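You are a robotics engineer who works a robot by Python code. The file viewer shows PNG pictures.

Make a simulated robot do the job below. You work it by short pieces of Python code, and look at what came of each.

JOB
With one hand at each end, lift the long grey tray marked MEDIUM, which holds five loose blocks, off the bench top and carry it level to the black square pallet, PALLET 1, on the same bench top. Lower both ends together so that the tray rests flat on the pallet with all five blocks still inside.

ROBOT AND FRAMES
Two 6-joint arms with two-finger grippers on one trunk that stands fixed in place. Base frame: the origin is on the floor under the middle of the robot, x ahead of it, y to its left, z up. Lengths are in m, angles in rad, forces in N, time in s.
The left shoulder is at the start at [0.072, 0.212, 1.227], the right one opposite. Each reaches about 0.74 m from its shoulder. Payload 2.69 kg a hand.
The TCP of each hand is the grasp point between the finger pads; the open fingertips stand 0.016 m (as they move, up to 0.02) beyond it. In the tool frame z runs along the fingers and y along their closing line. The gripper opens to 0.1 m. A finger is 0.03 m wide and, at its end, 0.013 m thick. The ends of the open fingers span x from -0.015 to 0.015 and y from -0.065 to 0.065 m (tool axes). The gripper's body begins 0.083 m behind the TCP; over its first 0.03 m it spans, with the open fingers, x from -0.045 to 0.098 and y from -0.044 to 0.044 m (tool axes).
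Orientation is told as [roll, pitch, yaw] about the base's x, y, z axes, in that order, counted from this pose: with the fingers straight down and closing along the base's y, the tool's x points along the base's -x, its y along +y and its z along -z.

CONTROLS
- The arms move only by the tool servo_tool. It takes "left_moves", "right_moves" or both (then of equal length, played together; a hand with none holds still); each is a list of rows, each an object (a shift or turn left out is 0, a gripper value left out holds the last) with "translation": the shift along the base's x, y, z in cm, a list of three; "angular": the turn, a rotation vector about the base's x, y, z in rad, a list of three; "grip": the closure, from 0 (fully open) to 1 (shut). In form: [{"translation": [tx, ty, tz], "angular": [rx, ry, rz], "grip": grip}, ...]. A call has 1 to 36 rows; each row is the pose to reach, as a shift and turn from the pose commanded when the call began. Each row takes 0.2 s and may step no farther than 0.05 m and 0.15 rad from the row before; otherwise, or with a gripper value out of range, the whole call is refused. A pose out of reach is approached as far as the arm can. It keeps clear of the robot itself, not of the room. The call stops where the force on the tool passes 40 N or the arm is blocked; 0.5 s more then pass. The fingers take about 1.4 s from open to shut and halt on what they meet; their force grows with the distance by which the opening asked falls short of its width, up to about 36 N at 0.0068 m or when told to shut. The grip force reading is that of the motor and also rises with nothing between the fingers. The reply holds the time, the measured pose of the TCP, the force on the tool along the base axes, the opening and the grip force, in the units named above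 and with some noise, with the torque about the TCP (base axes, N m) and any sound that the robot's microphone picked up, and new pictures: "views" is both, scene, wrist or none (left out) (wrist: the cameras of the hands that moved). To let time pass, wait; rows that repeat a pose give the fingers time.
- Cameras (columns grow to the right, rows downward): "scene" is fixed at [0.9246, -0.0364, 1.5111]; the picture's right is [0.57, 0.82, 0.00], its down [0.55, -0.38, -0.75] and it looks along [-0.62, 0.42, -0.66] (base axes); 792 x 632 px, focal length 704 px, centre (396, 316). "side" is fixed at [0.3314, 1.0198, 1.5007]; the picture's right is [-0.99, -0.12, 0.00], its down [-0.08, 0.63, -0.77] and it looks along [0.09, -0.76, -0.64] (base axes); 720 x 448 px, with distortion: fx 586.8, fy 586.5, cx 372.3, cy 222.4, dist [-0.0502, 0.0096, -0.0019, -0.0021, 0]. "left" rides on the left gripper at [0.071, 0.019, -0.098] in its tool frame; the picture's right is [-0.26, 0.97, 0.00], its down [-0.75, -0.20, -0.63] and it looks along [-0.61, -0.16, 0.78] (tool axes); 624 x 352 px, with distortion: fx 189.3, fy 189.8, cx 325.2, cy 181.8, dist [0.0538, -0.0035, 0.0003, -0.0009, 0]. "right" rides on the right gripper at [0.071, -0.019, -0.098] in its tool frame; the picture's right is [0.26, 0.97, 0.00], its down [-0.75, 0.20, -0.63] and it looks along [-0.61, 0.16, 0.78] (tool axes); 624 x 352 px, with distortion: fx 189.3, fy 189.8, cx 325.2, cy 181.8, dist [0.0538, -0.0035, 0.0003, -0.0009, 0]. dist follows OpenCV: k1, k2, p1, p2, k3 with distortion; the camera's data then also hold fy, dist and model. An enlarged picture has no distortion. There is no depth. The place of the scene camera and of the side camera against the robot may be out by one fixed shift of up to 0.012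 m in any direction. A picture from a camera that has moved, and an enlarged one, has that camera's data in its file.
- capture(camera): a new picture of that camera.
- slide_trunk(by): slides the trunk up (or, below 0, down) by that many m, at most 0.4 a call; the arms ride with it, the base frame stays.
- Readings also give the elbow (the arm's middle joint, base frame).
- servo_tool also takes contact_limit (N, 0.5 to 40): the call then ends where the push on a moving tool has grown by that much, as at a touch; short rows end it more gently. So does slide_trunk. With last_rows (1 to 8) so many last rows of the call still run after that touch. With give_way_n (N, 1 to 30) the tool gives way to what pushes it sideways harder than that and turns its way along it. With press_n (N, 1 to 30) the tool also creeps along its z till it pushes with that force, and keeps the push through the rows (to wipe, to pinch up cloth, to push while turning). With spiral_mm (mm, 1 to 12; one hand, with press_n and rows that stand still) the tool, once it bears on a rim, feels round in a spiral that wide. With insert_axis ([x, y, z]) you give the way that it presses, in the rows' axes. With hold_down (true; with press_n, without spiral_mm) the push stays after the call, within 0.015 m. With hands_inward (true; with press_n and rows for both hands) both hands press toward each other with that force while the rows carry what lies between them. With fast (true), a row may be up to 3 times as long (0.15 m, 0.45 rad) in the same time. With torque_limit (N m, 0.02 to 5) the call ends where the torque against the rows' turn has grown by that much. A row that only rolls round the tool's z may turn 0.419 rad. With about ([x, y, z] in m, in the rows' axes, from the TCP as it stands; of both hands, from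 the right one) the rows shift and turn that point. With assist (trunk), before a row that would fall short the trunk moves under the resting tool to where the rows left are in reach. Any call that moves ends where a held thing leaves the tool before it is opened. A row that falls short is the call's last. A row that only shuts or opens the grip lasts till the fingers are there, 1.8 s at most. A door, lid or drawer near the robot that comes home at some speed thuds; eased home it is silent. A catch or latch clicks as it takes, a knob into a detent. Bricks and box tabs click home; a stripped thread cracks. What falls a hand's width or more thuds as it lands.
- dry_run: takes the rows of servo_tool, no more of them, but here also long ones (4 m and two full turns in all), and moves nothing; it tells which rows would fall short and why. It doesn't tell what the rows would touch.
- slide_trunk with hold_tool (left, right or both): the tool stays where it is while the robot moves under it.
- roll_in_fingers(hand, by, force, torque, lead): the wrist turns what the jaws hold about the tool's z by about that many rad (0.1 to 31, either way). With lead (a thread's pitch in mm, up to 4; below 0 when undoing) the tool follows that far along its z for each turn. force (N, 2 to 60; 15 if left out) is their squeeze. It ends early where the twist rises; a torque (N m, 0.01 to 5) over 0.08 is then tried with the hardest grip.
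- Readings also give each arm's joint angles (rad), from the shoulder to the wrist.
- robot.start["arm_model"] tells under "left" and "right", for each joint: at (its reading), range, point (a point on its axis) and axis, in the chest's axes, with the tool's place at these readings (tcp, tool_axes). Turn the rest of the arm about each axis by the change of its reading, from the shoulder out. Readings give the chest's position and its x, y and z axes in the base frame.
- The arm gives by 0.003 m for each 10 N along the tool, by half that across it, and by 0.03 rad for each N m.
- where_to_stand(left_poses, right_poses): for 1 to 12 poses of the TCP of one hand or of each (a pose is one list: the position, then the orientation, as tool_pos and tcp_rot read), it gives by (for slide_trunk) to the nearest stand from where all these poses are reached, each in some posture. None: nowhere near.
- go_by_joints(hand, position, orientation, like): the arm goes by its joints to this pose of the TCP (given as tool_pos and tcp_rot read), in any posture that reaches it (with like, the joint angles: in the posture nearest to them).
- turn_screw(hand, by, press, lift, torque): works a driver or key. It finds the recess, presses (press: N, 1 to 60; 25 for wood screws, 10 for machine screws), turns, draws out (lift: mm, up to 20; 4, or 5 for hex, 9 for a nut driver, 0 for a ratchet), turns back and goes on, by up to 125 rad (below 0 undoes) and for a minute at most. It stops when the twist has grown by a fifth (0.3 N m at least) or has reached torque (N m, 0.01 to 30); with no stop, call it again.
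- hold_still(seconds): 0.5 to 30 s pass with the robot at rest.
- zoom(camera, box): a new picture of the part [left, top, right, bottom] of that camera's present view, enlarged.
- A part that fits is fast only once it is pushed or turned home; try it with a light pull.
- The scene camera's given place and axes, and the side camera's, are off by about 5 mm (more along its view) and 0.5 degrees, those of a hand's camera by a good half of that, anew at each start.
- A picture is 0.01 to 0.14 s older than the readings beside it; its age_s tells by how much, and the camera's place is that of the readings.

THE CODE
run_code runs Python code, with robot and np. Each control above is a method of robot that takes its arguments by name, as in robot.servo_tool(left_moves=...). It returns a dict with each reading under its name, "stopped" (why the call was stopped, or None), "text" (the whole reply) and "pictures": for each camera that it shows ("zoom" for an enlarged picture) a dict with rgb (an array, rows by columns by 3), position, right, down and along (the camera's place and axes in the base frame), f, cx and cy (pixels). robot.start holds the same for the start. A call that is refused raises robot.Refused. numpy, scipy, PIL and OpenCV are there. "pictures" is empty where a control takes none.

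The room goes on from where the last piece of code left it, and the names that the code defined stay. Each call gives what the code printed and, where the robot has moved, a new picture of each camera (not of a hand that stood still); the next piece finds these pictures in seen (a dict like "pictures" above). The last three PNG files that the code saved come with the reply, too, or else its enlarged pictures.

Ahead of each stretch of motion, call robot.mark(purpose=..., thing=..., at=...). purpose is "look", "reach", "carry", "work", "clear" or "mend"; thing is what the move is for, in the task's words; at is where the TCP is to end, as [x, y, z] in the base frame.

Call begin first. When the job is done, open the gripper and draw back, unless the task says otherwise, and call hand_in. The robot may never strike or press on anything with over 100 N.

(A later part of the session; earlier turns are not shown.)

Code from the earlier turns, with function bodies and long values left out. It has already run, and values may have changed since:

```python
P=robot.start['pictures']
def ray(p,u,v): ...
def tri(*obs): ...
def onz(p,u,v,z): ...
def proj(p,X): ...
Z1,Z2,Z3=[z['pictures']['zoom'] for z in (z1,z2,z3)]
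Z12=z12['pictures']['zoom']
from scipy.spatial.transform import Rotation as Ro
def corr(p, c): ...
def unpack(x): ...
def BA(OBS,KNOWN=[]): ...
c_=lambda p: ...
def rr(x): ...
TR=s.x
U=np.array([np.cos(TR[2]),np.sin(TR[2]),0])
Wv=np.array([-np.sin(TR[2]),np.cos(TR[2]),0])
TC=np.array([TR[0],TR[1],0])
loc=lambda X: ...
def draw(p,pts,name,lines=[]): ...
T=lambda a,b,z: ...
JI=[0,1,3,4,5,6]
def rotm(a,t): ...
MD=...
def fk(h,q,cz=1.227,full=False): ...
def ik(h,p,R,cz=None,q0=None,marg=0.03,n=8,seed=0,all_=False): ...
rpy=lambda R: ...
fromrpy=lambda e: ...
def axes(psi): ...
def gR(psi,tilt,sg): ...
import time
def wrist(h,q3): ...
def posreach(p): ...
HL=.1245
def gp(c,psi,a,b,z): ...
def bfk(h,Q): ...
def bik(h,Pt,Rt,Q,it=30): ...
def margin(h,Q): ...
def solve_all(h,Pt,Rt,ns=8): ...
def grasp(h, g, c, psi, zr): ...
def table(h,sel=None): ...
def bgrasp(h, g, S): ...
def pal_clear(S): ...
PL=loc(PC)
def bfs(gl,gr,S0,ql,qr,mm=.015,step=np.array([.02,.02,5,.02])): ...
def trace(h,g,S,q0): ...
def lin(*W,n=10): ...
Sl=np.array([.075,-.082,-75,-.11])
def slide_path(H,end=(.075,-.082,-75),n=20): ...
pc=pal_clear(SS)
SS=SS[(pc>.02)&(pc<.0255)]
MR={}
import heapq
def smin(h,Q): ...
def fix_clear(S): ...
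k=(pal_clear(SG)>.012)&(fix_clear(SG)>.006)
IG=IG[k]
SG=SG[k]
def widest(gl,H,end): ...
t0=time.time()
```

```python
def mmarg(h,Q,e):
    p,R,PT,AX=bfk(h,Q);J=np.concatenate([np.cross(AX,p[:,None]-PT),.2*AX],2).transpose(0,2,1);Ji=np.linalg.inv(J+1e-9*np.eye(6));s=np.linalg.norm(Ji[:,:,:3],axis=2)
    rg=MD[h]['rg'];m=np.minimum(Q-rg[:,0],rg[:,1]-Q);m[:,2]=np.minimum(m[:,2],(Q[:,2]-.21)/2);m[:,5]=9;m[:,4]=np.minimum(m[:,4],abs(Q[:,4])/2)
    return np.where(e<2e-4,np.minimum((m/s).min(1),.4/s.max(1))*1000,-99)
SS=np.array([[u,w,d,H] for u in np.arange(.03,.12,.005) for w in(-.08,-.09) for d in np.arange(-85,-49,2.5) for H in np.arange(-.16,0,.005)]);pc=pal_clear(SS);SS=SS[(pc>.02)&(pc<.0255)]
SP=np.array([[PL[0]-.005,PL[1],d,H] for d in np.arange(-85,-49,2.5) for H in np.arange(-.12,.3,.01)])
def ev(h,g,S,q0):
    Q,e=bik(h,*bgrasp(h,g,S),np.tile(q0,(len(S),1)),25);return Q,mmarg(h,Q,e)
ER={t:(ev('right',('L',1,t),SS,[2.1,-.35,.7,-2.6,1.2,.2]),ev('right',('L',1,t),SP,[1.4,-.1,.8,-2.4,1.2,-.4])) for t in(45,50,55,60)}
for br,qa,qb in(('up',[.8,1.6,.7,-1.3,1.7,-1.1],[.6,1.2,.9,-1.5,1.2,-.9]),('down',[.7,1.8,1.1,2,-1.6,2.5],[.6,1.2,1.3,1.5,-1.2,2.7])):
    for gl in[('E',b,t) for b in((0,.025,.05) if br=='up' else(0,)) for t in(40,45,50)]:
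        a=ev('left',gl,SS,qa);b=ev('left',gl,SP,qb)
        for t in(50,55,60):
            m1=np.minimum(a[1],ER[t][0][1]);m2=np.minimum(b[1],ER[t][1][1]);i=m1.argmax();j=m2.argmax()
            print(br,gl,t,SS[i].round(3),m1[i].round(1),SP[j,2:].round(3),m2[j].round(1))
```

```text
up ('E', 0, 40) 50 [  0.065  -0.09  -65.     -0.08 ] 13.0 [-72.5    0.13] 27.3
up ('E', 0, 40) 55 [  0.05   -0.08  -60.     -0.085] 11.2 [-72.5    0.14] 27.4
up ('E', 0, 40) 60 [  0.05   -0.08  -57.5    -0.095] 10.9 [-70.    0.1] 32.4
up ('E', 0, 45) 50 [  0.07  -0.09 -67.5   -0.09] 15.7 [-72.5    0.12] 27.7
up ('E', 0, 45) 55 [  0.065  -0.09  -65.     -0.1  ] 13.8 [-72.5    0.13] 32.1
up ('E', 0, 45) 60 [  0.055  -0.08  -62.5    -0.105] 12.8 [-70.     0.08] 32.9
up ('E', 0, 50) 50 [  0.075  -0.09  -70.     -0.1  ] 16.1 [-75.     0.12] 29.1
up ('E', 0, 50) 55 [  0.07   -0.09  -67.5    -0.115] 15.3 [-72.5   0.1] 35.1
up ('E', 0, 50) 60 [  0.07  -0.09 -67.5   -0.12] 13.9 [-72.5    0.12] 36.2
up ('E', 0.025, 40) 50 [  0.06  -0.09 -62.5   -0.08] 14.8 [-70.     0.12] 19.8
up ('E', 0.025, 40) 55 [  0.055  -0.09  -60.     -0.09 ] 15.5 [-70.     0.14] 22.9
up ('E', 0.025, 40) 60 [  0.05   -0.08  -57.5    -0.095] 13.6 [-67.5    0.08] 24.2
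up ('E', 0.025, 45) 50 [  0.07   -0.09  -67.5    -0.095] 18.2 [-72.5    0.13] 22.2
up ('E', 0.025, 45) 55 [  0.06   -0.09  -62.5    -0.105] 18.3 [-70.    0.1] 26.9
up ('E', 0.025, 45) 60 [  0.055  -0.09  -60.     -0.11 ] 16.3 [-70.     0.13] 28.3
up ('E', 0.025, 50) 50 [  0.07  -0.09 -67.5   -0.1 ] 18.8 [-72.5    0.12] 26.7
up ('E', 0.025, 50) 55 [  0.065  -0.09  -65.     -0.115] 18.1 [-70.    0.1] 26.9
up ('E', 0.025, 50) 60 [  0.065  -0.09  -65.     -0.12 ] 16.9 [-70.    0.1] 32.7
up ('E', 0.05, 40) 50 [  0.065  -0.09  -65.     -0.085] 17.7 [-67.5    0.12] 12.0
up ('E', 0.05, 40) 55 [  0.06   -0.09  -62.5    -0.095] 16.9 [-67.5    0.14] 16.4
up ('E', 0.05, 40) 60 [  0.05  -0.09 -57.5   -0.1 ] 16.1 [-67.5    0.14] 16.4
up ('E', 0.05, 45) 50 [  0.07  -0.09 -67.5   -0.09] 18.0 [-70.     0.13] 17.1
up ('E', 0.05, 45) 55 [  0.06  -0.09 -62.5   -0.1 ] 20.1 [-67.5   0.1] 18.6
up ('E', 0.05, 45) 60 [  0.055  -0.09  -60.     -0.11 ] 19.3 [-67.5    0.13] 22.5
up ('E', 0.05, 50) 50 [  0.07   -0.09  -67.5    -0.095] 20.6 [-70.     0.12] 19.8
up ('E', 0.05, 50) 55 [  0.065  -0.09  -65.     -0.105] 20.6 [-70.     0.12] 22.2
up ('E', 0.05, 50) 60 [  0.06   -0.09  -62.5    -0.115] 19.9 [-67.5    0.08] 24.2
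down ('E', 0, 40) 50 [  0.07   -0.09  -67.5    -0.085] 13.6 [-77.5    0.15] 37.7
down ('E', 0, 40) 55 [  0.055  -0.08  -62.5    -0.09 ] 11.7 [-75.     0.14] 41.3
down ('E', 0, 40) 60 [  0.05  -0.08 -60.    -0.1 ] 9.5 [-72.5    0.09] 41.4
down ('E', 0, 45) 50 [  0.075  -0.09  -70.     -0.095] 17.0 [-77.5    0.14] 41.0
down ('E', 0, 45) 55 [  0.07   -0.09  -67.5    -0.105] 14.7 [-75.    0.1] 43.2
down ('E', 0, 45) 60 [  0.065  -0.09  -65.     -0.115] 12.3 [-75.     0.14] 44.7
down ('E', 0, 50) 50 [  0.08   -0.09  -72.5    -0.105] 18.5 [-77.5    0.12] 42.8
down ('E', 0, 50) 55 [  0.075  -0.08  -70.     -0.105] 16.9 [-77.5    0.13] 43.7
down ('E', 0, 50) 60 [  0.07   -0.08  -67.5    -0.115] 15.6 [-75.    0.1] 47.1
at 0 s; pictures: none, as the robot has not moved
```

```python
Hs=np.arange(-.12,.15,.02);print(Hs.round(2))
for br,qa,qb in(('up',[.8,1.6,.7,-1.3,1.7,-1.1],[.6,1.2,.9,-1.5,1.2,-.9]),('down',[.7,1.8,1.1,2,-1.6,2.5],[.6,1.2,1.3,1.5,-1.2,2.7])):
    for gl in[('E',b,t) for b in((0,.025,.05) if br=='up' else(0,)) for t in(40,45,50)]:
        b=ev('left',gl,SP,qb)
        for t in(50,55,60):
            m2=np.minimum(b[1],ER[t][1][1]);o=[]
            for H in Hs:
                k=abs(SP[:,3]-H)<1e-4;j=m2[k].argmax();o.append(f'{m2[k][j]:3.0f}/{-SP[k][j,2]:.0f}')
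            print(br,gl,t,' '.join(o))
```

```text
[-0.12 -0.1  -0.08 -0.06 -0.04 -0.02  0.    0.02  0.04  0.06  0.08  0.1   0.12  0.14]
up ('E', 0, 40) 50 -99/85 -99/85 -99/85 -99/85   2/72   7/72  11/72  15/72  19/72  22/72  24/72  26/72  27/72  27/72
up ('E', 0, 40) 55 -99/85 -99/85 -99/85   2/70   8/70  13/70  17/70  21/70  24/70  25/70  27/70  27/70  27/72  27/72
up ('E', 0, 40) 60 -99/85 -99/85   2/68   8/68  12/68  15/68  18/68  22/70  25/70  28/70  31/70  32/70  32/70  30/70
up ('E', 0, 45) 50 -99/85 -99/85  -1/72   3/72   8/72  12/72  16/72  20/72  23/72  25/72  27/72  27/72  28/72  27/72
up ('E', 0, 45) 55 -99/85 -99/85   2/70   6/70  11/70  15/70  18/70  22/72  25/72  28/72  30/72  31/72  32/72  32/72
up ('E', 0, 45) 60 -99/85  -0/68   4/70  10/70  15/70  20/70  25/70  29/70  31/70  32/70  33/70  33/70  32/72  32/72
up ('E', 0, 50) 50 -99/85 -99/85   0/75   5/75  10/75  14/75  18/75  21/75  24/75  26/75  28/75  29/75  29/75  29/75
up ('E', 0, 50) 55 -99/85   0/72   6/72  11/72  16/72  21/72  25/72  28/72  31/72  33/72  35/72  35/72  35/72  34/72
up ('E', 0, 50) 60   0/70   5/70  11/70  15/70  20/70  23/70  27/70  29/70  31/70  33/72  35/72  36/72  36/72  36/72
up ('E', 0.025, 40) 50 -99/85 -99/85 -99/85 -99/85  -1/70   3/70   7/70  11/70  15/70  17/70  19/70  20/70  20/70  19/70
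up ('E', 0.025, 40) 55 -99/85 -99/85 -99/85  -0/68   3/68   7/68  11/68  13/68  16/68  18/70  20/70  21/70  22/70  23/70
up ('E', 0.025, 40) 60 -99/85 -99/85 -99/85   1/65   4/65   8/68  13/68  17/68  20/68  23/68  24/68  24/68  23/68  23/70
up ('E', 0.025, 45) 50 -99/85 -99/85 -99/85 -99/85   2/70   5/70   9/70  13/72  16/72  18/72  20/72  21/72  22/72  22/72
up ('E', 0.025, 45) 55 -99/85 -99/85 -99/85   1/70   6/70  11/70  15/70  19/70  22/70  24/70  26/70  27/70  27/70  26/70
up ('E', 0.025, 45) 60 -99/85 -99/85   1/68   6/68  11/68  15/68  18/68  21/68  23/68  24/70  26/70  28/70  28/70  28/70
up ('E', 0.025, 50) 50 -99/85 -99/85  -1/72   3/72   8/72  12/72  16/72  19/72  22/72  24/72  26/72  26/72  27/72  26/72
up ('E', 0.025, 50) 55 -99/85 -99/85   2/70   6/70  11/70  15/70  18/70  21/70  24/70  25/70  27/70  27/70  27/72  26/72
up ('E', 0.025, 50) 60 -99/85  -0/68   3/68   8/70  13/70  18/70  22/70  25/70  28/70  30/70  32/70  33/70  32/70  30/70
up ('E', 0.05, 40) 50 -99/85 -99/85 -99/85 -99/85 -99/85 -99/85   2/68   5/68   8/68  10/68  11/68  12/68  12/68  12/68
up ('E', 0.05, 40) 55 -99/85 -99/85 -99/85 -99/85 -99/85   0/65   3/65   6/65   8/68  11/68  13/68  15/68  16/68  16/68
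up ('E', 0.05, 40) 60 -99/85 -99/85 -99/85 -99/85 -99/85   2/65   6/65  10/65  13/65  15/65  16/65  15/65  16/68  16/68
up ('E', 0.05, 45) 50 -99/85 -99/85 -99/85 -99/85 -99/85   1/70   4/70   8/70  11/70  13/70  15/70  16/70  17/70  17/70
up ('E', 0.05, 45) 55 -99/85 -99/85 -99/85 -99/85   1/68   5/68   9/68  13/68  16/68  17/68  18/68  19/68  18/68  17/68
up ('E', 0.05, 45) 60 -99/85 -99/85 -99/85   1/65   4/65   7/65  10/65  13/68  16/68  19/68  21/68  22/68  22/68  22/68
up ('E', 0.05, 50) 50 -99/85 -99/85 -99/85 -99/85   2/70   5/70   9/70  12/70  15/70  17/70  19/70  20/70  20/70  19/70
up ('E', 0.05, 50) 55 -99/85 -99/85 -99/85   0/68   4/70   8/70  12/70  15/70  17/70  20/70  21/70  22/70  22/70  22/70
up ('E', 0.05, 50) 60 -99/85 -99/85  -0/68   4/68   9/68  13/68  17/68  20/68  23/68  24/68  24/68  24/68  23/68  22/70
down ('E', 0, 40) 50 -99/85 -99/85 -99/85   3/72  12/75  19/75  23/75  27/75  30/78  33/78  35/78  36/78  37/78  38/78
down ('E', 0, 40) 55 -99/85 -99/85   2/70  12/72  18/72  22/72  27/75  32/75  35/75  37/75  39/75  40/75  41/75  41/75
down ('E', 0, 40) 60 -99/85  -0/68  10/70  15/70  20/72  28/72  33/72  36/72  39/72  41/72  41/72  41/72  41/75  41/75
down ('E', 0, 45) 50 -99/85 -99/85   4/75   9/75  16/78  23/78  30/78  33/78  36/78  38/78  39/78  40/78  41/78  41/78
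down ('E', 0, 45) 55 -99/85   3/72   8/72  16/75  25/75  30/75  34/75  37/75  40/75  42/75  43/75  43/75  43/75  42/75
down ('E', 0, 45) 60   1/70   5/70  16/72  23/72  28/72  32/72  35/72  38/75  40/75  42/75  43/75  44/75  44/75  45/75
down ('E', 0, 50) 50 -99/85  -1/75  10/78  16/78  21/78  26/78  31/80  34/78  37/78  40/78  42/78  43/78  43/78  42/78
down ('E', 0, 50) 55 -99/85   9/75  15/75  20/75  27/78  33/78  36/78  38/78  40/78  42/78  43/78  43/78  44/78  44/78
down ('E', 0, 50) 60   7/72  12/72  20/75  28/75  34/75  37/75  40/75  42/75  44/75  45/75  46/75  47/75  47/75  46/75
at 0 s; pictures: none, as the robot has not moved
```

```python
gl=('E',.033,44);gr=('L',1,55)
Sl=np.array([.058,-.088,-62.5,-.10]);Sp=np.array([PL[0]-.003,PL[1],-69,.025])
print('clear',pal_clear(Sl[None]),'green bin',[loc(tri((c_(P['scene']),*a),(c_(P['side']),*b))[0]) for a,b in[((633,467),(182,248))]])
for S,qa,qb in((Sl,[.8,1.6,.7,-1.3,1.7,-1.1],[2.1,-.35,.7,-2.6,1.2,.2]),(Sp,[.6,1.2,.9,-1.5,1.2,-.9],[1.4,-.1,.8,-2.4,1.2,-.4])):
    print([x.round(2) for x in ev('left',gl,S[None],qa)],[x.round(2) for x in ev('right',gr,S[None],qb)])
for H in(.295,.324):
    o,N=widest(gl,H,(4,-6,-13))
    for q0,s0,L,done in o:
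        if s0<0:
            k=[(I,j) for (I,j) in done if I==(4,-6,-13)][0];pth=[]
            while k:pth.append(k);k=done[k][1]
            for I,j in pth[::-1]:print(H,np.array(I)*[.015,.015,5],N[I][j][0].round(2),round(N[I][j][1],3))
# right waiting place
for u,w in((.1,-.12),(.15,-.12),(.2,-.12),(.15,-.16),(.2,-.16),(.25,-.12)):
    S=lin([u,w,-62.5,-.10-.05],[u,w,-62.5,.324-.05]);tr=trace('right',gr,S,[2.1,-.35,.7,-2.6,1.2,.2]);print(u,w,mmarg('right',tr[:,:6],tr[:,6]).round())
```

```text
clear [0.0220363] green bin [array([0.3358, 0.1321, 0.9117])]
[array([[ 1.09,  1.64,  0.6 , -1.67,  1.88, -0.89]]), array([18.84])] [array([[ 1.96, -0.35,  0.69, -2.38,  1.32, -0.11]]), array([19.04])]
[array([[ 1.21,  0.99,  0.6 , -2.05,  1.5 , -0.77]]), array([16.47])] [array([[ 1.49, -0.09,  0.67, -2.33,  1.23, -0.6 ]]), array([18.33])]
0.295 [0. 0. 0.] [-0.69  1.62  1.36 -2.06  0.29  0.96] -0.016
0.295 [0.015 0.    0.   ] [-0.65  1.62  1.41 -2.16  0.36  1.06] -0.021
0.295 [ 0.03  0.   -5.  ] [-0.56  1.54  1.35 -1.96  0.35  0.7 ] -0.022
0.295 [  0.03   0.   -10.  ] [-0.52  1.46  1.25 -1.65  0.33  0.23] -0.023
0.295 [  0.015  -0.015 -15.   ] [-0.58  1.42  1.22 -1.23  0.26 -0.26] -0.024
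0.295 [  0.015  -0.03  -20.   ] [-0.6   1.4   1.23 -1.02  0.26 -0.55] -0.027
0.295 [  0.     -0.045 -25.   ] [-0.64  1.37  1.23 -0.71  0.28 -0.93] -0.031
0.295 [ -0.015  -0.06  -30.   ] [-0.67  1.36  1.22 -0.5   0.34 -1.21] -0.033
0.295 [ -0.03   -0.075 -35.   ] [-0.69  1.35  1.19 -0.38  0.43 -1.4 ] -0.033
0.295 [ -0.015  -0.09  -40.   ] [-0.69  1.36  1.24 -0.41  0.44 -1.42] -0.034
0.295 [  0.    -0.09 -45.  ] [-0.57  1.33  1.17 -0.58  0.55 -1.35] -0.045
0.295 [  0.015  -0.09  -50.   ] [-0.45  1.3   1.11 -0.72  0.66 -1.32] -0.052
0.295 [  0.03  -0.09 -55.  ] [-0.33  1.27  1.06 -0.84  0.76 -1.31] -0.055
0.295 [  0.045  -0.09  -60.   ] [-0.21  1.23  1.   -0.95  0.86 -1.32] -0.056
0.295 [  0.06  -0.09 -65.  ] [-0.09  1.19  0.95 -1.05  0.95 -1.34] -0.055
0.324 [0. 0. 0.] [-0.57  1.46  1.3  -2.09  0.35  0.8 ] -0.021
0.324 [0.015 0.    0.   ] [-0.53  1.46  1.35 -2.19  0.41  0.9 ] -0.025
0.324 [ 0.03  0.   -5.  ] [-0.47  1.4   1.29 -2.02  0.39  0.6 ] -0.024
0.324 [  0.03   0.   -10.  ] [-0.43  1.34  1.18 -1.72  0.35  0.15] -0.024
0.324 [  0.015  -0.015 -15.   ] [-0.48  1.3   1.14 -1.34  0.31 -0.3 ] -0.026
0.324 [  0.015  -0.03  -20.   ] [-0.5   1.28  1.15 -1.15  0.31 -0.57] -0.029
0.324 [  0.     -0.045 -25.   ] [-0.53  1.26  1.14 -0.88  0.34 -0.91] -0.037
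0.324 [ -0.015  -0.06  -30.   ] [-0.55  1.25  1.11 -0.69  0.4  -1.16] -0.044
0.324 [ -0.03   -0.075 -35.   ] [-0.56  1.24  1.08 -0.57  0.49 -1.35] -0.049
0.324 [ -0.015  -0.09  -40.   ] [-0.56  1.24  1.13 -0.6   0.51 -1.37] -0.051
0.324 [  0.    -0.09 -45.  ] [-0.46  1.22  1.07 -0.72  0.6  -1.35] -0.057
0.324 [  0.015  -0.09  -50.   ] [-0.36  1.2   1.02 -0.82  0.69 -1.35] -0.058
0.324 [  0.03  -0.09 -55.  ] [-0.26  1.17  0.97 -0.92  0.79 -1.36] -0.057
0.324 [  0.045  -0.09  -60.   ] [-0.15  1.15  0.92 -1.01  0.87 -1.38] -0.055
0.324 [  0.06  -0.09 -65.  ] [-0.05  1.11  0.86 -1.09  0.96 -1.41] -0.054
0.1 -0.12 [ 29.  42.   8. -20. -40. -52. -53. -49. -48. -54. -63.]
0.15 -0.12 [ 32.  49.  45.  15. -10. -28. -40. -48. -52. -54. -55.]
0.2 -0.12 [ 30.  47.  54.  57.  33.  12.  -5. -16. -23. -25. -24.]
0.15 -0.16 [ 54.  60.  35.   5. -18. -34. -41. -41. -41. -46. -52.]
0.2 -0.16 [ 54.  60.  64.  49.  23.   2. -13. -24. -30. -33. -32.]
0.25 -0.12 [24. 40. 52. 56. 58. 59. 45. 32. 24. 21. 23.]
at 0 s; pictures: none, as the robot has not moved
```

```python
from scipy.interpolate import PchipInterpolator as PI
def rep(h,g,S,q0):
    tr=trace(h,g,S,q0);return np.c_[S,tr[:,:6],mmarg(h,tr[:,:6],tr[:,6]),smin(h,tr[:,:6])]
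KN=np.array([[0,0,0],[.018,-.006,-3],[.028,-.014,-10],[.031,-.03,-20],[.033,-.055,-35],[.043,-.078,-50],Sl[:3]])
SLP=PI([0,.12,.27,.42,.62,.82,1],KN)
S=np.c_[SLP(np.linspace(0,1,21)),np.full(21,.324)]
r=rep('left',gl,S,[-.57,1.46,1.3,-2.09,.35,.8]);print(np.c_[r,fix_clear(S),pal_clear(S)].round(3))
r=rep('left',gl,lin(S[-1],Sl,n=14),r[-1,4:10]);print(r.round(3))
S=lin(Sl,Sp-[0,0,0,.025]);print(rep('left',gl,S,r[-1,4:10]).round(3));print(rep('right',gr,S,[2.1,-.35,.7,-2.6,1.2,.2]).round(3))
pg,Rg=bgrasp('left',gl,np.array([[0,0,0,.324]]));pg=pg[0]+[0,0,1.227];Rg=Rg[0]
for off in(-.06*Rg[:,2],np.array([0,0,.05]),np.array([0,0,.05])+.02*U,np.array([0,0,.06])+.04*U-.02*Wv):
    Q,e=bik('left',(pg+off-[0,0,1.227])[None],Rg[None],np.array([[-.57,1.46,1.3,-2.09,.35,.8]]));print(off.round(3),Q.round(2),e.round(4),smin('left',Q).round(3))
```

```text
[[  0.      0.      0.      0.324  -0.57    1.457   1.303  -2.091   0.349   0.802  21.863  -0.021   0.008   0.081]
 [  0.009  -0.002  -0.999   0.324  -0.556   1.456   1.326  -2.12    0.365   0.819  22.934  -0.022   0.008   0.073]
 [  0.016  -0.005  -2.373   0.324  -0.542   1.449   1.333  -2.112   0.368   0.787  23.375  -0.022   0.008   0.067]
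 [  0.021  -0.007  -4.083   0.324  -0.532   1.437   1.324  -2.064   0.358   0.706  23.151  -0.022   0.007   0.063]
 [  0.025  -0.01   -6.317   0.324  -0.519   1.416   1.3    -1.969   0.339   0.559  22.927  -0.021   0.006   0.056]
 [  0.027  -0.013  -8.91    0.324  -0.506   1.39    1.268  -1.835   0.32    0.365  23.368  -0.02    0.012   0.05 ]
 [  0.029  -0.016 -11.756   0.324  -0.496   1.36    1.238  -1.68    0.305   0.144  24.917  -0.021   0.018   0.045]
 [  0.03   -0.022 -15.054   0.324  -0.487   1.329   1.212  -1.511   0.3    -0.095  28.043  -0.023   0.025   0.041]
 [  0.031  -0.028 -18.584   0.324  -0.476   1.3     1.191  -1.355   0.31   -0.322  32.602  -0.026   0.033   0.037]
 [  0.031  -0.034 -22.15    0.324  -0.46    1.276   1.172  -1.228   0.333  -0.516  38.053  -0.03    0.041   0.033]
 [  0.032  -0.04  -25.867   0.324  -0.443   1.256   1.153  -1.126   0.367  -0.683  42.694  -0.034   0.049   0.031]
 [  0.032  -0.046 -29.677   0.324  -0.422   1.24    1.132  -1.05    0.41   -0.823  46.429  -0.039   0.058   0.029]
 [  0.033  -0.053 -33.492   0.324  -0.398   1.226   1.109  -0.997   0.46   -0.938  50.947  -0.044   0.067   0.028]
 [  0.034  -0.059 -37.261   0.324  -0.371   1.214   1.085  -0.966   0.514  -1.031  54.696  -0.049   0.074   0.026]
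 [  0.036  -0.065 -41.056   0.324  -0.343   1.203   1.065  -0.953   0.568  -1.104  53.394  -0.053   0.077   0.025]
 [  0.039  -0.071 -44.837   0.324  -0.311   1.192   1.044  -0.953   0.623  -1.165  52.315  -0.057   0.081   0.023]
 [  0.042  -0.076 -48.548   0.324  -0.273   1.181   1.019  -0.963   0.681  -1.217  51.204  -0.058   0.086   0.022]
 [  0.045  -0.08  -52.149   0.324  -0.229   1.168   0.987  -0.982   0.742  -1.264  48.486  -0.058   0.092   0.021]
 [  0.049  -0.083 -55.672   0.324  -0.183   1.154   0.956  -1.007   0.802  -1.305  45.306  -0.057   0.086   0.02 ]
 [  0.053  -0.086 -59.123   0.324  -0.133   1.14    0.922  -1.036   0.861  -1.343  42.104  -0.056   0.076   0.019]
 [  0.058  -0.088 -62.5     0.324  -0.079   1.124   0.886  -1.071   0.92   -1.379  38.661  -0.055   0.067   0.022]]
[[  0.058  -0.088 -62.5     0.324  -0.079   1.124   0.886  -1.071   0.92   -1.379  38.661  -0.055]
 [  0.058  -0.088 -62.5     0.294  -0.129   1.207   0.975  -1.026   0.908  -1.305  46.962  -0.056]
 [  0.058  -0.088 -62.5     0.263  -0.179   1.296   1.047  -0.963   0.895  -1.251  50.911  -0.053]
 [  0.058  -0.088 -62.5     0.233  -0.235   1.392   1.106  -0.877   0.879  -1.217  45.527  -0.046]
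 [  0.058  -0.088 -62.5     0.203  -0.308   1.5     1.155  -0.754   0.856  -1.211  30.803  -0.035]
 [  0.058  -0.088 -62.5     0.173  -0.442   1.642   1.21   -0.536   0.805  -1.269  12.596  -0.016]
 [  0.058  -0.088 -62.5     0.142  -0.777   1.901   1.29    0.009   0.693  -1.534 -99.      0.013]
 [  0.058  -0.088 -62.5     0.112  -0.922   2.023   1.283   0.152   0.683  -1.503 -99.      0.022]
 [  0.058  -0.088 -62.5     0.082  -0.592   1.936   1.158  -0.217   0.872  -1.262 -99.      0.015]
 [  0.058  -0.088 -62.5     0.051  -0.31    1.87    1.08   -0.52    1.059  -1.045 -99.      0.006]
 [  0.058  -0.088 -62.5     0.021  -0.269   1.91    1.03   -0.512   1.136  -1.009 -99.      0.01 ]
 [  0.058  -0.088 -62.5    -0.009   0.32    1.707   0.89   -1.071   1.434  -0.842 -99.     -0.017]
 [  0.058  -0.088 -62.5    -0.039   0.216   1.837   0.819  -0.883   1.473  -0.931 -99.     -0.002]
 [  0.058  -0.088 -62.5    -0.07   -0.07    2.004   0.782  -0.553   1.416  -1.015  12.705   0.015]
 [  0.058  -0.088 -62.5    -0.1    -0.307   2.136   0.646  -0.28    1.475  -1.1    17.918   0.02 ]]
[[  0.058  -0.088 -62.5    -0.1    -0.307   2.136   0.646  -0.28    1.475  -1.1    17.918   0.02 ]
 [  0.084  -0.083 -63.15   -0.09   -0.359   2.166   0.74   -0.222   1.375  -1.09   22.151   0.024]
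 [  0.11   -0.079 -63.8    -0.08   -0.439   2.213   0.811  -0.13    1.284  -1.102  26.341   0.028]
 [  0.135  -0.074 -64.45   -0.07   -0.529   2.271   0.863  -0.021   1.205  -1.129  30.696   0.032]
 [  0.161  -0.069 -65.1    -0.06   -0.621   2.338   0.897   0.098   1.14   -1.166  35.275   0.035]
 [  0.187  -0.065 -65.75   -0.05   -0.714   2.41    0.912   0.222   1.091  -1.207  35.03    0.037]
 [  0.213  -0.06  -66.4    -0.04   -0.806   2.487   0.906   0.346   1.06   -1.246  19.173   0.037]
 [  0.239  -0.055 -67.05   -0.03   -0.901   2.566   0.873   0.468   1.049  -1.276  -0.007   0.035]
 [  0.264  -0.051 -67.7    -0.02   -1.005   2.646   0.803   0.583   1.058  -1.289 -22.115   0.03 ]
 [  0.29   -0.046 -68.35   -0.01   -1.133   2.726   0.668   0.692   1.099  -1.27  -44.738   0.021]
 [  0.316  -0.042 -69.      0.     -1.125   2.79    0.743   0.726   1.044  -1.309 -99.      0.025]]
[[  0.058  -0.088 -62.5    -0.1     1.962  -0.353   0.689  -2.385   1.32   -0.108  19.038   0.044]
 [  0.084  -0.083 -63.15   -0.09    1.88   -0.335   0.755  -2.411   1.35   -0.135  23.644   0.049]
 [  0.11   -0.079 -63.8    -0.08    1.809  -0.314   0.801  -2.427   1.369  -0.168  27.211   0.052]
 [  0.135  -0.074 -64.45   -0.07    1.748  -0.289   0.83   -2.432   1.379  -0.206  29.669   0.054]
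 [  0.161  -0.069 -65.1    -0.06    1.697  -0.261   0.845  -2.43    1.381  -0.247  30.975   0.056]
 [  0.187  -0.065 -65.75   -0.05    1.653  -0.231   0.845  -2.422   1.375  -0.292  31.107   0.056]
 [  0.213  -0.06  -66.4    -0.04    1.618  -0.199   0.83   -2.407   1.361  -0.34   30.062   0.056]
 [  0.239  -0.055 -67.05   -0.03    1.591  -0.165   0.802  -2.387   1.341  -0.393  27.856   0.055]
 [  0.264  -0.051 -67.7    -0.02    1.572  -0.131   0.758  -2.362   1.314  -0.45   24.527   0.052]
 [  0.29   -0.046 -68.35   -0.01    1.561  -0.097   0.696  -2.331   1.28   -0.515  20.138   0.049]
 [  0.316  -0.042 -69.      0.      1.561  -0.064   0.612  -2.293   1.238  -0.589  14.793   0.043]]
[-0.029 -0.03   0.043] [[-1.25  2.22  1.85  2.87  0.55  3.01]] [0.0314] [0.012]
[0.   0.   0.05] [[-0.85  1.81  1.4  -2.13  0.2   1.26]] [0.] [-0.008]
[ 0.014 -0.014  0.05 ] [[-0.76  1.79  1.46 -2.2   0.31  1.29]] [0.] [-0.015]
[ 0.014 -0.042  0.06 ] [[-1.03  2.18  1.76 -2.96  0.42  2.5 ]] [0.0098] [0.004]
at 0 s; pictures: none, as the robot has not moved
```

```python
t0=time.time()
B3=np.array([[u,w,d] for u in np.arange(.03,.12,.005) for w in(-.06,-.07,-.08,-.09) for d in np.arange(-82.5,-59,2.5)]);pc=pal_clear(B3);B3=B3[(pc>.017)&(pc<.0225)]
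Hs=np.r_[np.arange(.324,-.06,-.02),np.arange(-.06,-.16,-.005)]
RM={t:np.array([ev('right',('L',1,t),np.c_[B3,np.full(len(B3),H)],[2.1,-.35,.7,-2.6,1.2,.2])[1] if H<-.05 else np.full(len(B3),-99) for H in Hs]) for t in(45,50,55,60)}
for gl_ in[('E',b,t) for b in(.025,.04,.05) for t in(40,45,48,52)]:
    Q=np.tile([0.,1.1,.8,-1.1,1,-1.4],(len(B3),1));M=[]
    for H in Hs:
        Q,e=bik('left',*bgrasp('left',gl_,np.c_[B3,np.full(len(B3),H)]),Q,20);M.append(np.where(smin('left',Q)<0,mmarg('left',Q,e),-99))
    M=np.array(M);Mc=np.minimum.accumulate(M,0);o=[]
    for t in(50,55,60):
        m=np.minimum(Mc,RM[t]);i,j=np.unravel_index(m.argmax(),m.shape);o.append(f'{t}: {B3[j].round(3)} {Hs[i]:.3f} {m.max():.1f}')
    print(gl_,' | '.join(o))
print(time.time()-t0)
```

```text
('E', 0.025, 40) 50: [  0.075  -0.08  -67.5  ] -0.080 13.7 | 55: [  0.075  -0.08  -67.5  ] -0.090 10.7 | 60: [  0.075  -0.08  -67.5  ] -0.100 4.5
('E', 0.025, 45) 50: [  0.085  -0.09  -72.5  ] -0.095 13.6 | 55: [  0.085  -0.09  -72.5  ] -0.105 10.9 | 60: [  0.085  -0.09  -72.5  ] -0.115 5.2
('E', 0.025, 48) 50: [  0.09  -0.09 -75.  ] -0.095 13.3 | 55: [  0.09  -0.09 -75.  ] -0.110 8.7 | 60: [  0.09  -0.09 -75.  ] -0.120 5.6
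('E', 0.025, 52) 50: [  0.09  -0.09 -75.  ] -0.095 13.2 | 55: [  0.09  -0.09 -75.  ] -0.110 11.6 | 60: [  0.09  -0.09 -75.  ] -0.120 7.3
('E', 0.04, 40) 50: [  0.075  -0.09  -67.5  ] -0.085 14.4 | 55: [  0.065  -0.08  -65.   ] -0.090 10.9 | 60: [  0.065  -0.08  -65.   ] -0.100 7.5
('E', 0.04, 45) 50: [  0.075  -0.08  -67.5  ] -0.080 15.5 | 55: [  0.08  -0.09 -70.  ] -0.105 13.1 | 60: [  0.08  -0.09 -70.  ] -0.115 9.8
('E', 0.04, 48) 50: [  0.085  -0.09  -72.5  ] -0.095 16.0 | 55: [  0.085  -0.09  -72.5  ] -0.105 12.2 | 60: [  0.085  -0.09  -72.5  ] -0.120 8.1
('E', 0.04, 52) 50: [  0.09  -0.09 -75.  ] -0.100 14.9 | 55: [  0.09  -0.09 -75.  ] -0.110 11.9 | 60: [  0.085  -0.09  -72.5  ] -0.120 11.2
('E', 0.05, 40) 50: [  0.075  -0.09  -67.5  ] -0.085 16.5 | 55: [  0.07  -0.09 -65.  ] -0.095 11.7 | 60: [  0.07  -0.09 -65.  ] -0.105 9.7
('E', 0.05, 45) 50: [  0.08  -0.09 -70.  ] -0.090 16.8 | 55: [  0.08  -0.09 -70.  ] -0.105 12.5 | 60: [  0.075  -0.09  -67.5  ] -0.110 9.7
('E', 0.05, 48) 50: [  0.075  -0.08  -67.5  ] -0.085 17.0 | 55: [  0.08  -0.09 -70.  ] -0.105 15.1 | 60: [  0.08  -0.09 -70.  ] -0.115 10.9
('E', 0.05, 52) 50: [  0.085  -0.09  -72.5  ] -0.100 17.4 | 55: [  0.085  -0.09  -72.5  ] -0.110 14.4 | 60: [  0.085  -0.09  -72.5  ] -0.120 11.2
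3.2181053161621094
at 0 s; pictures: none, as the robot has not moved
```

```python
X,e=tri((c_(Z12),536,118),(c_(Z3),212,296));print('head corner',loc(X),e)
gl=('E',.038,45);gr=('L',1,50)
Sl=np.array([.076,-.083,-68.5,-.078])
r=rep('left',gl,lin(np.r_[Sl[:3],.324],Sl,n=14),[0,1.1,.8,-1.1,1,-1.4]);print(r[:,-2].round(),r[-1].round(2));print(ev('right',gr,Sl[None],[2.1,-.35,.7,-2.6,1.2,.2]))
Sp=np.array([PL[0]-.003,PL[1],-70.5,.055])
S=lin(Sl,Sp-[0,0,0,.025],Sp,n=6);print(rep('left',gl,S,r[-1,4:10])[:,-2].round(),rep('right',gr,S,[2.1,-.35,.7,-2.6,1.2,.2])[:,-2].round())
def cart(h,Pp,Rr,q0,cz):
    q=np.array(q0,float)[None];o=[]
    for p,R in zip(Pp,Rr):
        qn,e=bik(h,(p-[0,0,cz])[None],R[None],q,25);q=q+((qn-q+np.pi)%(2*np.pi)-np.pi);o.append(np.r_[q[0],mmarg(h,q,e),smin(h,q)])
    return np.array(o)
ss=np.linspace(0,1,6)
for t0_,b0,dz in((35,.04,.055),(30,.04,.06),(25,.04,.06)):
    o=cart('left',[T(-HL,b0+(gl[1]-b0)*s,.907+dz*(1-s)) for s in ss[::-1]],[gR(TR[2],np.radians(t0_+(45-t0_)*s),1) for s in ss[::-1]],[-.57,1.46,1.3,-2.09,.35,.8],1.227);print(t0_,o.round(3))
qi=MD['left']['at'][JI]
for s in np.linspace(0,1,11):
    p,R,pts,_=fk('left',qi+(o[-1,:6]-qi)*s,1.227,True);print(loc(p).round(3),'wrist',loc(pts[4]).round(3),'elbow',loc(pts[2]).round(3))
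```

```text
head corner [-0.1418  0.1739  1.1559] [0.0037, 0.0037]
[28. 36. 42. 47. 49. 42. 35. 27. 19. 15. 14. 17. 22. 25. 18.] [  0.08  -0.08 -68.5   -0.08   1.07   1.55   0.6   -1.64   1.85  -0.95  18.06  -0.03]
(array([[ 1.92831561, -0.37324627,  0.76429889, -2.50918504,  1.43937913,  0.00536388]]), array([11.29420441]))
[18. 25. 30. 31. 28. 22. 13. 14. 14. 15. 16. 16. 17.] [11. 22. 34. 34. 31. 24. 15. 15. 16. 17. 17. 17. 18.]
35 [[-0.549  1.442  1.288 -2.111  0.346  0.798 21.554 -0.021]
 [-0.577  1.488  1.279 -1.957  0.352  0.697 23.389 -0.022]
 [-0.609  1.535  1.271 -1.805  0.36   0.6   26.347 -0.024]
 [-0.646  1.583  1.263 -1.654  0.368  0.506 26.267 -0.026]
 [-0.69   1.635  1.254 -1.498  0.375  0.411 20.41  -0.028]
 [-0.747  1.693  1.246 -1.327  0.375  0.311 14.374 -0.025]]
30 [[-0.549  1.442  1.288 -2.111  0.346  0.798 21.554 -0.021]
 [-0.576  1.489  1.268 -1.897  0.363  0.638 25.233 -0.023]
 [-0.603  1.537  1.251 -1.706  0.392  0.502 31.159 -0.027]
 [-0.63   1.586  1.233 -1.537  0.43   0.386 28.64  -0.032]
 [-0.655  1.634  1.212 -1.386  0.476  0.287 24.803 -0.034]
 [-0.677  1.68   1.187 -1.256  0.531  0.202 20.842 -0.028]]
25 [[-0.549  1.442  1.288 -2.111  0.346  0.798 21.554 -0.021]
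 [-0.57   1.486  1.256 -1.845  0.379  0.582 27.36  -0.025]
 [-0.584  1.53   1.228 -1.639  0.436  0.422 36.346 -0.031]
 [-0.587  1.571  1.196 -1.483  0.514  0.302 35.404 -0.038]
 [-0.571  1.604  1.156 -1.374  0.613  0.214 32.523 -0.039]
 [-0.527  1.622  1.103 -1.318  0.737  0.15  29.206 -0.035]]
[ 0.126 -0.269  1.151] wrist [ 0.125 -0.269  1.356] elbow [-0.106 -0.281  1.412]
[ 0.142 -0.234  1.146] wrist [ 0.122 -0.235  1.35 ] elbow [-0.109 -0.268  1.396]
[ 0.152 -0.194  1.139] wrist [ 0.114 -0.2    1.34 ] elbow [-0.113 -0.257  1.38 ]
[ 0.152 -0.153  1.128] wrist [ 0.102 -0.166  1.326] elbow [-0.118 -0.249  1.362]
[ 0.143 -0.112  1.113] wrist [ 0.084 -0.134  1.308] elbow [-0.125 -0.243  1.344]
[ 0.123 -0.071  1.094] wrist [ 0.061 -0.106  1.287] elbow [-0.132 -0.239  1.326]
[ 0.093 -0.034  1.072] wrist [ 0.033 -0.082  1.262] elbow [-0.14  -0.238  1.307]
[ 0.052 -0.002  1.047] wrist [-0.    -0.063  1.236] elbow [-0.149 -0.24   1.289]
[0.002 0.022 1.02 ] wrist [-0.038 -0.05   1.208] elbow [-0.158 -0.244  1.272]
[-0.058  0.037  0.993] wrist [-0.08  -0.044  1.18 ] elbow [-0.168 -0.251  1.256]
[-0.124  0.04   0.967] wrist [-0.124 -0.047  1.153] elbow [-0.179 -0.26   1.24 ]
at 0 s; pictures: none, as the robot has not moved
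```

```python
def wpose(h,g,S3,zr):
    p,R=bgrasp(h,g,np.r_[S3[:3],-zr][None]);return p[0],R[0]
pl=lambda pr:list(map(float,np.r_[pr[0],rpy(pr[1])]))
Sl=np.array([.076,-.087,-68.5,-.078])
for S,zr in((Sl,.903),(Sp,.93)):
    print(robot.where_to_stand(left_poses=[pl(wpose('left',gl,S,zr))],right_poses=[pl(wpose('right',gr,S,zr))])['text'])
def rows(p0,R0_,poses,grip=None):
    o=[]
    for i,(p,R) in enumerate(poses):
        d={'translation':list(map(float,(p-p0)*100)),'angular':list(map(float,Ro.from_matrix(R@R0_.T).as_rotvec()))}
        if grip is not None:d['grip']=float(grip[i] if np.ndim(grip) else grip)
        o.append(d)
    return o
CM={h:(np.array(robot.start[h+'_tool_pos']),fromrpy(robot.start[h+'_tcp_rot'])) for h in('left','right')}
for Sw in([.25,-.12,-62.5],[.26,-.12,-68.5],[.26,-.11,-68.5],[.28,-.12,-68.5]):
    S=lin(np.r_[Sw,-.076-.055],np.r_[Sw,.324-.055]);r=rep('right',gr,S,[2.1,-.35,.7,-2.6,1.2,.2]);print(Sw,r[:,-2].round(),r[-1,4:10].round(2))
Sw=np.array([.26,-.11,-68.5]);S=lin(np.r_[Sw,-.076-.055],np.r_[Sw,.324-.055]);qw=rep('right',gr,S,[2.1,-.35,.7,-2.6,1.2,.2])[-1,4:10]
qi=MD['right']['at'][JI]
ps=[fk('right',qi+(qw-qi)*s) for s in np.linspace(0,1,11)[1:]]
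print([loc(p).round(2) for p,R in ps])
SA=np.vstack([S[::-1][1:],lin(S[0],Sl,n=4)[1:],lin(Sl,Sp-[0,0,0,.025],n=6)[1:],Sp[None]])
ps+=[wpose('right',gr,s,1.227-s[3]) for s in SA]
print(len(ps),robot.dry_run(right_moves=rows(*CM['right'],ps))['text'])
```

```text
by: None
by: -0.2
[0.25, -0.12, -62.5] [20. 35. 48. 53. 55. 57. 47. 34. 26. 21. 21.] [ 0.72 -0.34  1.1  -2.66  1.24 -0.94]
[0.26, -0.12, -68.5] [35. 50. 55. 59. 61. 49. 32. 19. 10.  6.  5.] [ 0.62 -0.38  1.26 -2.77  1.27 -0.86]
[0.26, -0.11, -68.5] [28. 43. 52. 56. 58. 52. 35. 22. 13.  9.  8.] [ 0.66 -0.38  1.19 -2.75  1.23 -0.85]
[0.28, -0.12, -68.5] [32. 48. 54. 58. 60. 61. 53. 40. 31. 27. 26.] [ 0.66 -0.32  1.22 -2.7   1.26 -0.86]
[array([ 0.46, -0.23,  1.07]), array([ 0.45, -0.22,  1.04]), array([ 0.44, -0.21,  1.02]), array([ 0.42, -0.2 ,  1.  ]), array([ 0.41, -0.19,  0.99]), array([ 0.4 , -0.18,  0.98]), array([ 0.39, -0.18,  0.97]), array([ 0.38, -0.17,  0.97]), array([ 0.37, -0.17,  0.96]), array([ 0.36, -0.17,  0.96])]
31 right hand would fall short: row 7, 8, 9, 10, 11, 12, 13, 14, 22, 23, 24, 25, 26, 27 (row 7: the arm would meet the robot's body; short by 0.014 m and 0.227 rad; another posture of the arm reaches the last pose; with assist the robot looks for a place from which the rows are in reach)
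at 0 s; pictures: scene, side
```

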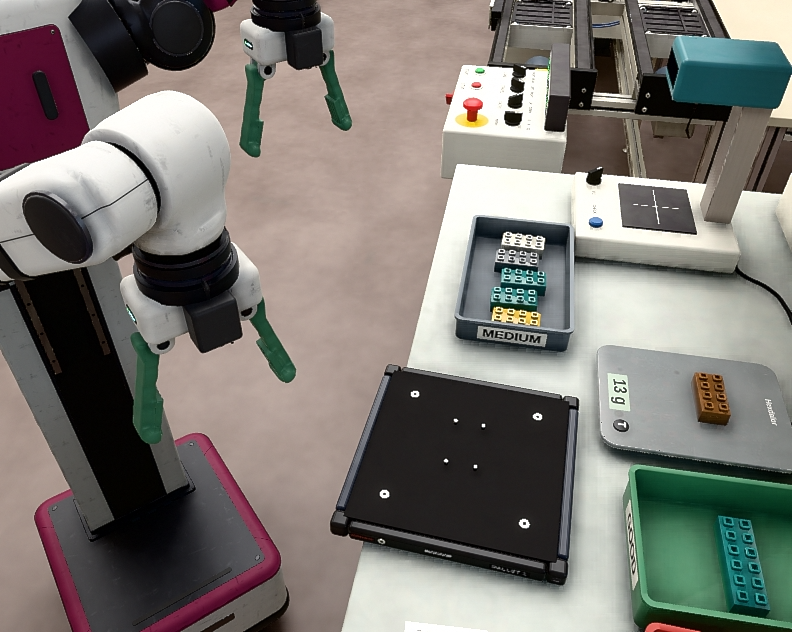

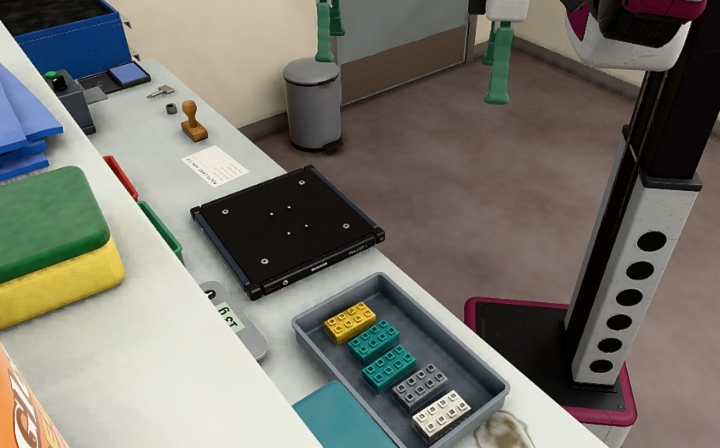

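```python
import re
t0=time.time()
qil=MD['left']['at'][JI];qir=MD['right']['at'][JI]
def dry_q(qs,leftaway=True):
    ps=[fk('right',q) for q in qs];n=len(ps)
    ql=qil+[-.7,0,-.8,0,0,0];pl_=[fk('left',qil+(ql-qil)*min(1,(i+1)/4)) for i in range(n)]
    return robot.dry_run(right_moves=rows(*CM['right'],ps),left_moves=rows(*CM['left'],pl_))
q2s=np.arange(-.12,-.40,-.02)
for q1 in(.7,1.0,1.3,1.6,1.9,2.1,2.3,2.5):
    qa=np.array([q1,-.09,.7,-2.45,1.4,-1.5])
    qs=list(np.linspace(qir,qa,7)[1:])+[np.r_[q1,q2,qa[2:]] for q2 in q2s]
    r=dry_q(qs);print(q1,r['text'])
print(dict(zip(range(7,30),q2s.round(2))),r.keys(),time.time()-t0)
print(robot.where_to_stand(right_poses=[pl(wpose('right',gr,Sl,.903))])['text'],robot.where_to_stand(left_poses=[pl(wpose('left',gl,Sl,1.303))])['text'])
```

```text
0.7 right hand would fall short: row 13, 14, 15, 16, 17, 18, 19, 20, 21 (row 13: the arm would meet the robot's body; short by 0.004 m and 0.0 rad; the last pose is in reach with the trunk moved by -0.35 m; with assist the robot looks for a place from which the rows are in reach)
1.0 right hand would fall short: row 15, 16, 17, 18, 19, 20, 21 (row 15: the arm would meet the robot's body; short by 0.011 m and 0.017 rad; no clear posture reaches the last pose from here; with assist the robot looks for a place from which the rows are in reach)
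1.3 right hand would fall short: row 16, 17, 18, 19, 20, 21 (row 16: the arm would meet the robot's body; short by 0.009 m and 0.017 rad; no clear posture reaches the last pose from here; with assist the robot looks for a place from which the rows are in reach)
1.6 right hand would fall short: row 13, 14, 15, 16, 17, 18, 19, 20, 21 (row 13: the arm would meet the robot's body; short by 0.012 m and 0.017 rad; no clear posture reaches the last pose from here; with assist the robot looks for a place from which the rows are in reach)
1.9 right hand would fall short: row 7, 8, 9, 10, 11, 12, 13, 14, 15, 16, 17, 18, 19, 20, 21 (row 7: the arm would meet the robot's body; short by 0.016 m and 0.035 rad; no clear posture reaches the last pose from here; with assist the robot looks for a place from which the rows are in reach)
2.1 right hand would fall short: row 5, 6, 7, 8, 9, 10, 11, 12, 13, 14, 15, 16, 17, 18, 19, 20, 21 (row 5: the arm would meet the robot's body; short by 0.065 m and 0.192 rad; no clear posture reaches the last pose from here; with assist the robot looks for a place from which the rows are in reach)
2.3 right hand would fall short: row 4, 5, 6, 7, 8, 9, 10, 11, 12, 13, 14, 15, 16, 17, 18, 19, 20, 21 (row 4: the arm would meet the robot's body; short by 0.088 m and 0.209 rad; no clear posture reaches the last pose from here; with assist the robot looks for a place from which the rows are in reach)
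2.5 right hand would fall short: row 3, 4, 5, 6, 7, 8, 9, 10, 11, 12, 13, 14, 15, 16, 17, 18, 19, 20, 21 (row 3: the arm would meet the robot's body; short by 0.058 m and 0.14 rad; no clear posture reaches the last pose from here; with assist the robot looks for a place from which the rows are in reach)
{7: np.float64(-0.12), 8: np.float64(-0.14), 9: np.float64(-0.16), 10: np.float64(-0.18), 11: np.float64(-0.2), 12: np.float64(-0.22), 13: np.float64(-0.24), 14: np.float64(-0.26), 15: np.float64(-0.28), 16: np.float64(-0.3), 17: np.float64(-0.32), 18: np.float64(-0.34), 19: np.float64(-0.36), 20: np.float64(-0.38), 21: np.float64(-0.4)} dict_keys(['stopped', 'text', 'right hand would fall short', 'pictures']) 7.017343997955322
by: None by: 0.1
at 0 s; pictures: scene, side
```

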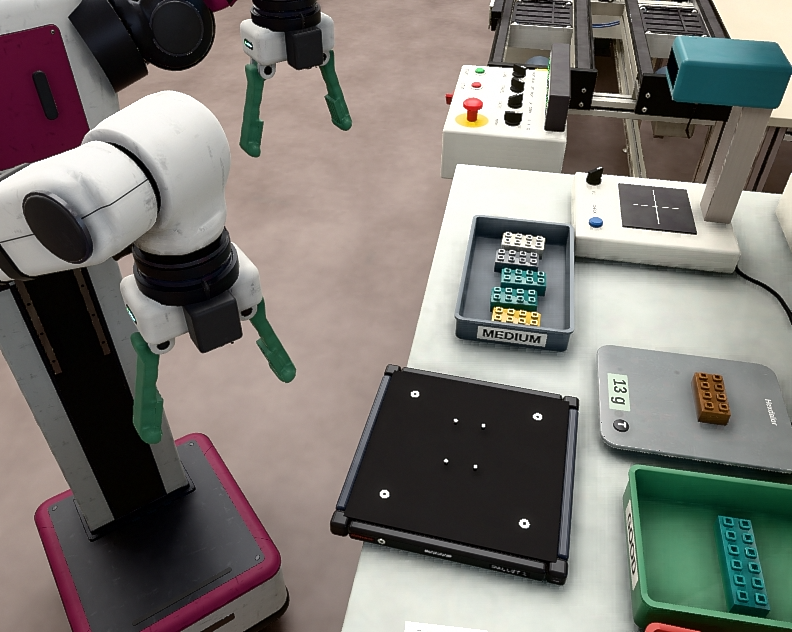

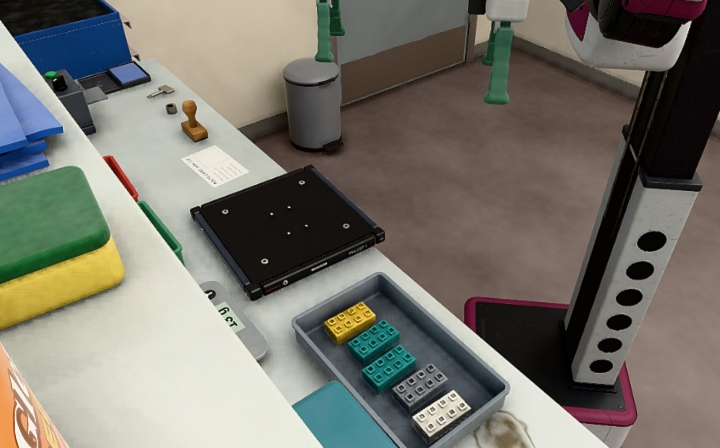

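```python
t0=time.time()
def first_short(r,h='right'):
    s=r.get(h+' hand would fall short')
    if not s:return None
    m=re.search(r'row (\d+)',str(s));return int(m.group(1)) if m else None
q2s=np.arange(.04,-.40,-.015)[:29];LIM={}
for q4,q5 in((.35,-2.0),(.8,-2.45),(1.3,-2.45)):
    o=[]
    for q1 in(.8,1.0,1.2,1.3,1.4,1.5,1.6,1.7,1.8,1.9,2.0,2.2):
        qa=np.array([q1,.06 if q1<2.05 else .3,q4,q5,1.4,-1.5]);q2_=q2s+qa[1]-.06
        qs=list(np.linspace(qir,qa,7)[1:])+[np.r_[q1,q2,qa[2:]] for q2 in q2_]
        r=robot.dry_run(right_moves=rows(*CM['right'],[fk('right',q) for q in qs]));k=first_short(r)
        o.append((q1,round(float(q2_[k-8]),3) if k and k>=8 else (k,r['text'][-200:-120])))
    LIM[q4]=o;print(q4,o)
print(time.time()-t0,r['right hand would fall short'])
```

```text
0.35 [(0.8, -0.245), (1.0, -0.26), (1.2, -0.275), (1.3, -0.275), (1.4, -0.275), (1.5, -0.245), (1.6, -0.215), (1.7, -0.185), (1.8, -0.14), (1.9, -0.095), (2.0, -0.035), (2.2, 0.1)]
0.8 [(0.8, -0.245), (1.0, -0.26), (1.2, -0.275), (1.3, -0.275), (1.4, -0.275), (1.5, -0.245), (1.6, -0.215), (1.7, -0.185), (1.8, -0.14), (1.9, -0.095), (2.0, -0.035), (2.2, 0.1)]
1.3 [(0.8, -0.245), (1.0, -0.26), (1.2, -0.275), (1.3, -0.29), (1.4, -0.275), (1.5, -0.245), (1.6, -0.215), (1.7, -0.185), (1.8, -0.14), (1.9, -0.095), (2.0, -0.035), (2.2, 0.1)]
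22.2116117477417 row 20, 21, 22, 23, 24, 25, 26, 27, 28, 29, 30, 31, 32, 33, 34, 35 (row 20: the arm would meet the robot's body; short by 0.005 m and 0.017 rad; no clear posture reaches the last pose from here; with assist the robot looks for a place from which the rows are in reach)
at 0 s; pictures: scene, side
```

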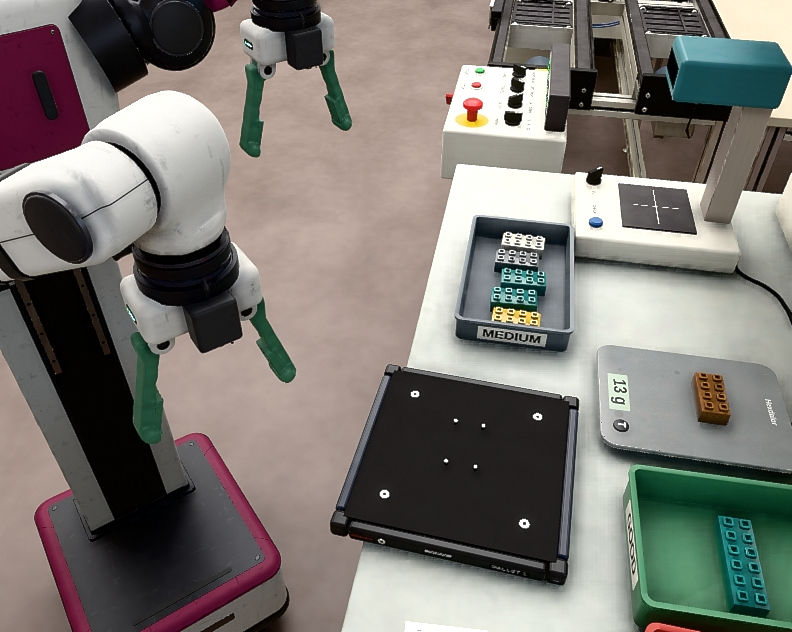

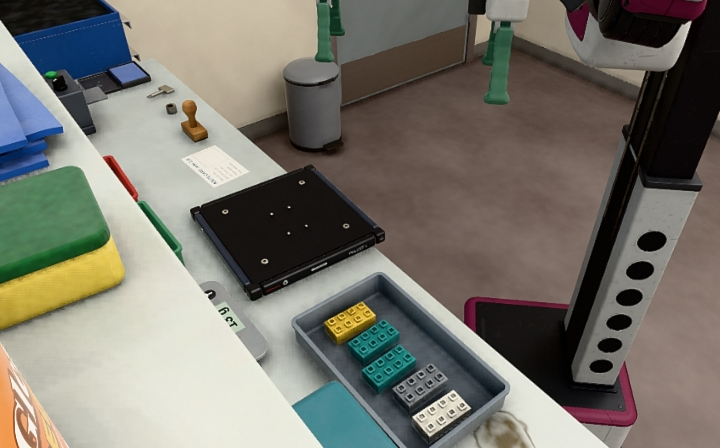

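```python
q2lim=lambda q1:np.interp(q1,[0,.7,.8,1,1.2,1.3,1.4,1.5,1.6,1.7,1.8,1.9,2,2.2,3],[-.05,-.225,-.24,-.26,-.275,-.28,-.27,-.245,-.215,-.18,-.14,-.09,-.035,.1,.7])
def margin(h,Q):
    rg=MD[h]['rg'];m=np.minimum(Q-rg[:,0],rg[:,1]-Q)[...,:5].copy();m[...,2]=np.minimum(m[...,2],(Q[...,2]-.35)*.4);m[...,1]=np.minimum(m[...,1],Q[...,1]-q2lim(Q[...,0]));return m.min(-1)
def mmarg(h,Q,e):
    p,R,PT,AX=bfk(h,Q);J=np.concatenate([np.cross(AX,p[:,None]-PT),.2*AX],2).transpose(0,2,1);Ji=np.linalg.inv(J+1e-9*np.eye(6));s=np.linalg.norm(Ji[:,:,:3],axis=2)
    rg=MD[h]['rg'];m=np.minimum(Q-rg[:,0],rg[:,1]-Q);m[:,2]=np.minimum(m[:,2],(Q[:,2]-.21)/2);m[:,5]=9;m[:,4]=np.minimum(m[:,4],abs(Q[:,4])/2)
    k=(q2lim(Q[:,0]+.05)-q2lim(Q[:,0]-.05))/.1;mb=(Q[:,1]-q2lim(Q[:,0]))/np.linalg.norm(Ji[:,1,:3]-k[:,None]*Ji[:,0,:3],axis=1)
    return np.where(e<2e-4,np.minimum(np.minimum((m/s).min(1),.4/s.max(1)),mb)*1000,-99)
rs=np.random.RandomState(0);N_=1500000
q1=rs.uniform(1,2.2,N_);Qs=np.c_[q1,q2lim(q1)+.01,rs.uniform(.3,2,N_),rs.uniform(-2.85,2.85,N_),rs.uniform(-2,2,N_)]
pp=[];zz=[]
for i in range(0,N_,250000):
    p,R,_,_=bfk('right',Qs[i:i+250000]);pp.append(p);zz.append(R[:,:,2])
pp=np.vstack(pp);zz=np.vstack(zz);uu=(pp-TC)@U;ww=(pp-TC)@Wv;tl=np.degrees(np.arccos(-zz[:,2]));az=np.degrees(np.arctan2(zz@Wv,zz@U))
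for t in(30,45,55,65,75,90):
    print('tilt',t)
    for w in(-.3,-.26,-.22,-.18,-.14,-.1,-.06):
        k=np.where((abs(tl-t)<1.5)&(abs(ww-w)<.004))[0]
        if len(k):i=k[uu[k].argmin()];print('   w',w,'umin',uu[i].round(3),'az',az[i].round(),'H',(-pp[i,2]).round(2),Qs[i].round(2))
```

```text
Traceback (most recent call last):
  File "code34", line 14, in <module>
    p,R,_,_=bfk('right',Qs[i:i+250000]);pp.append(p);zz.append(R[:,:,2])
            ~~~^^^^^^^^^^^^^^^^^^^^^^^^
  File "code15", line 8, in bfk
    R=R@(np.eye(3)+np.sin(Q[:,j])[:,None,None]*K+(1-np.cos(Q[:,j]))[:,None,None]*(K@K));t=PT[:,j]-R@pt[j]
                          ~^^^^^
IndexError: index 5 is out of bounds for axis 1 with size 5
at 0 s; pictures: none, as the robot has not moved
```

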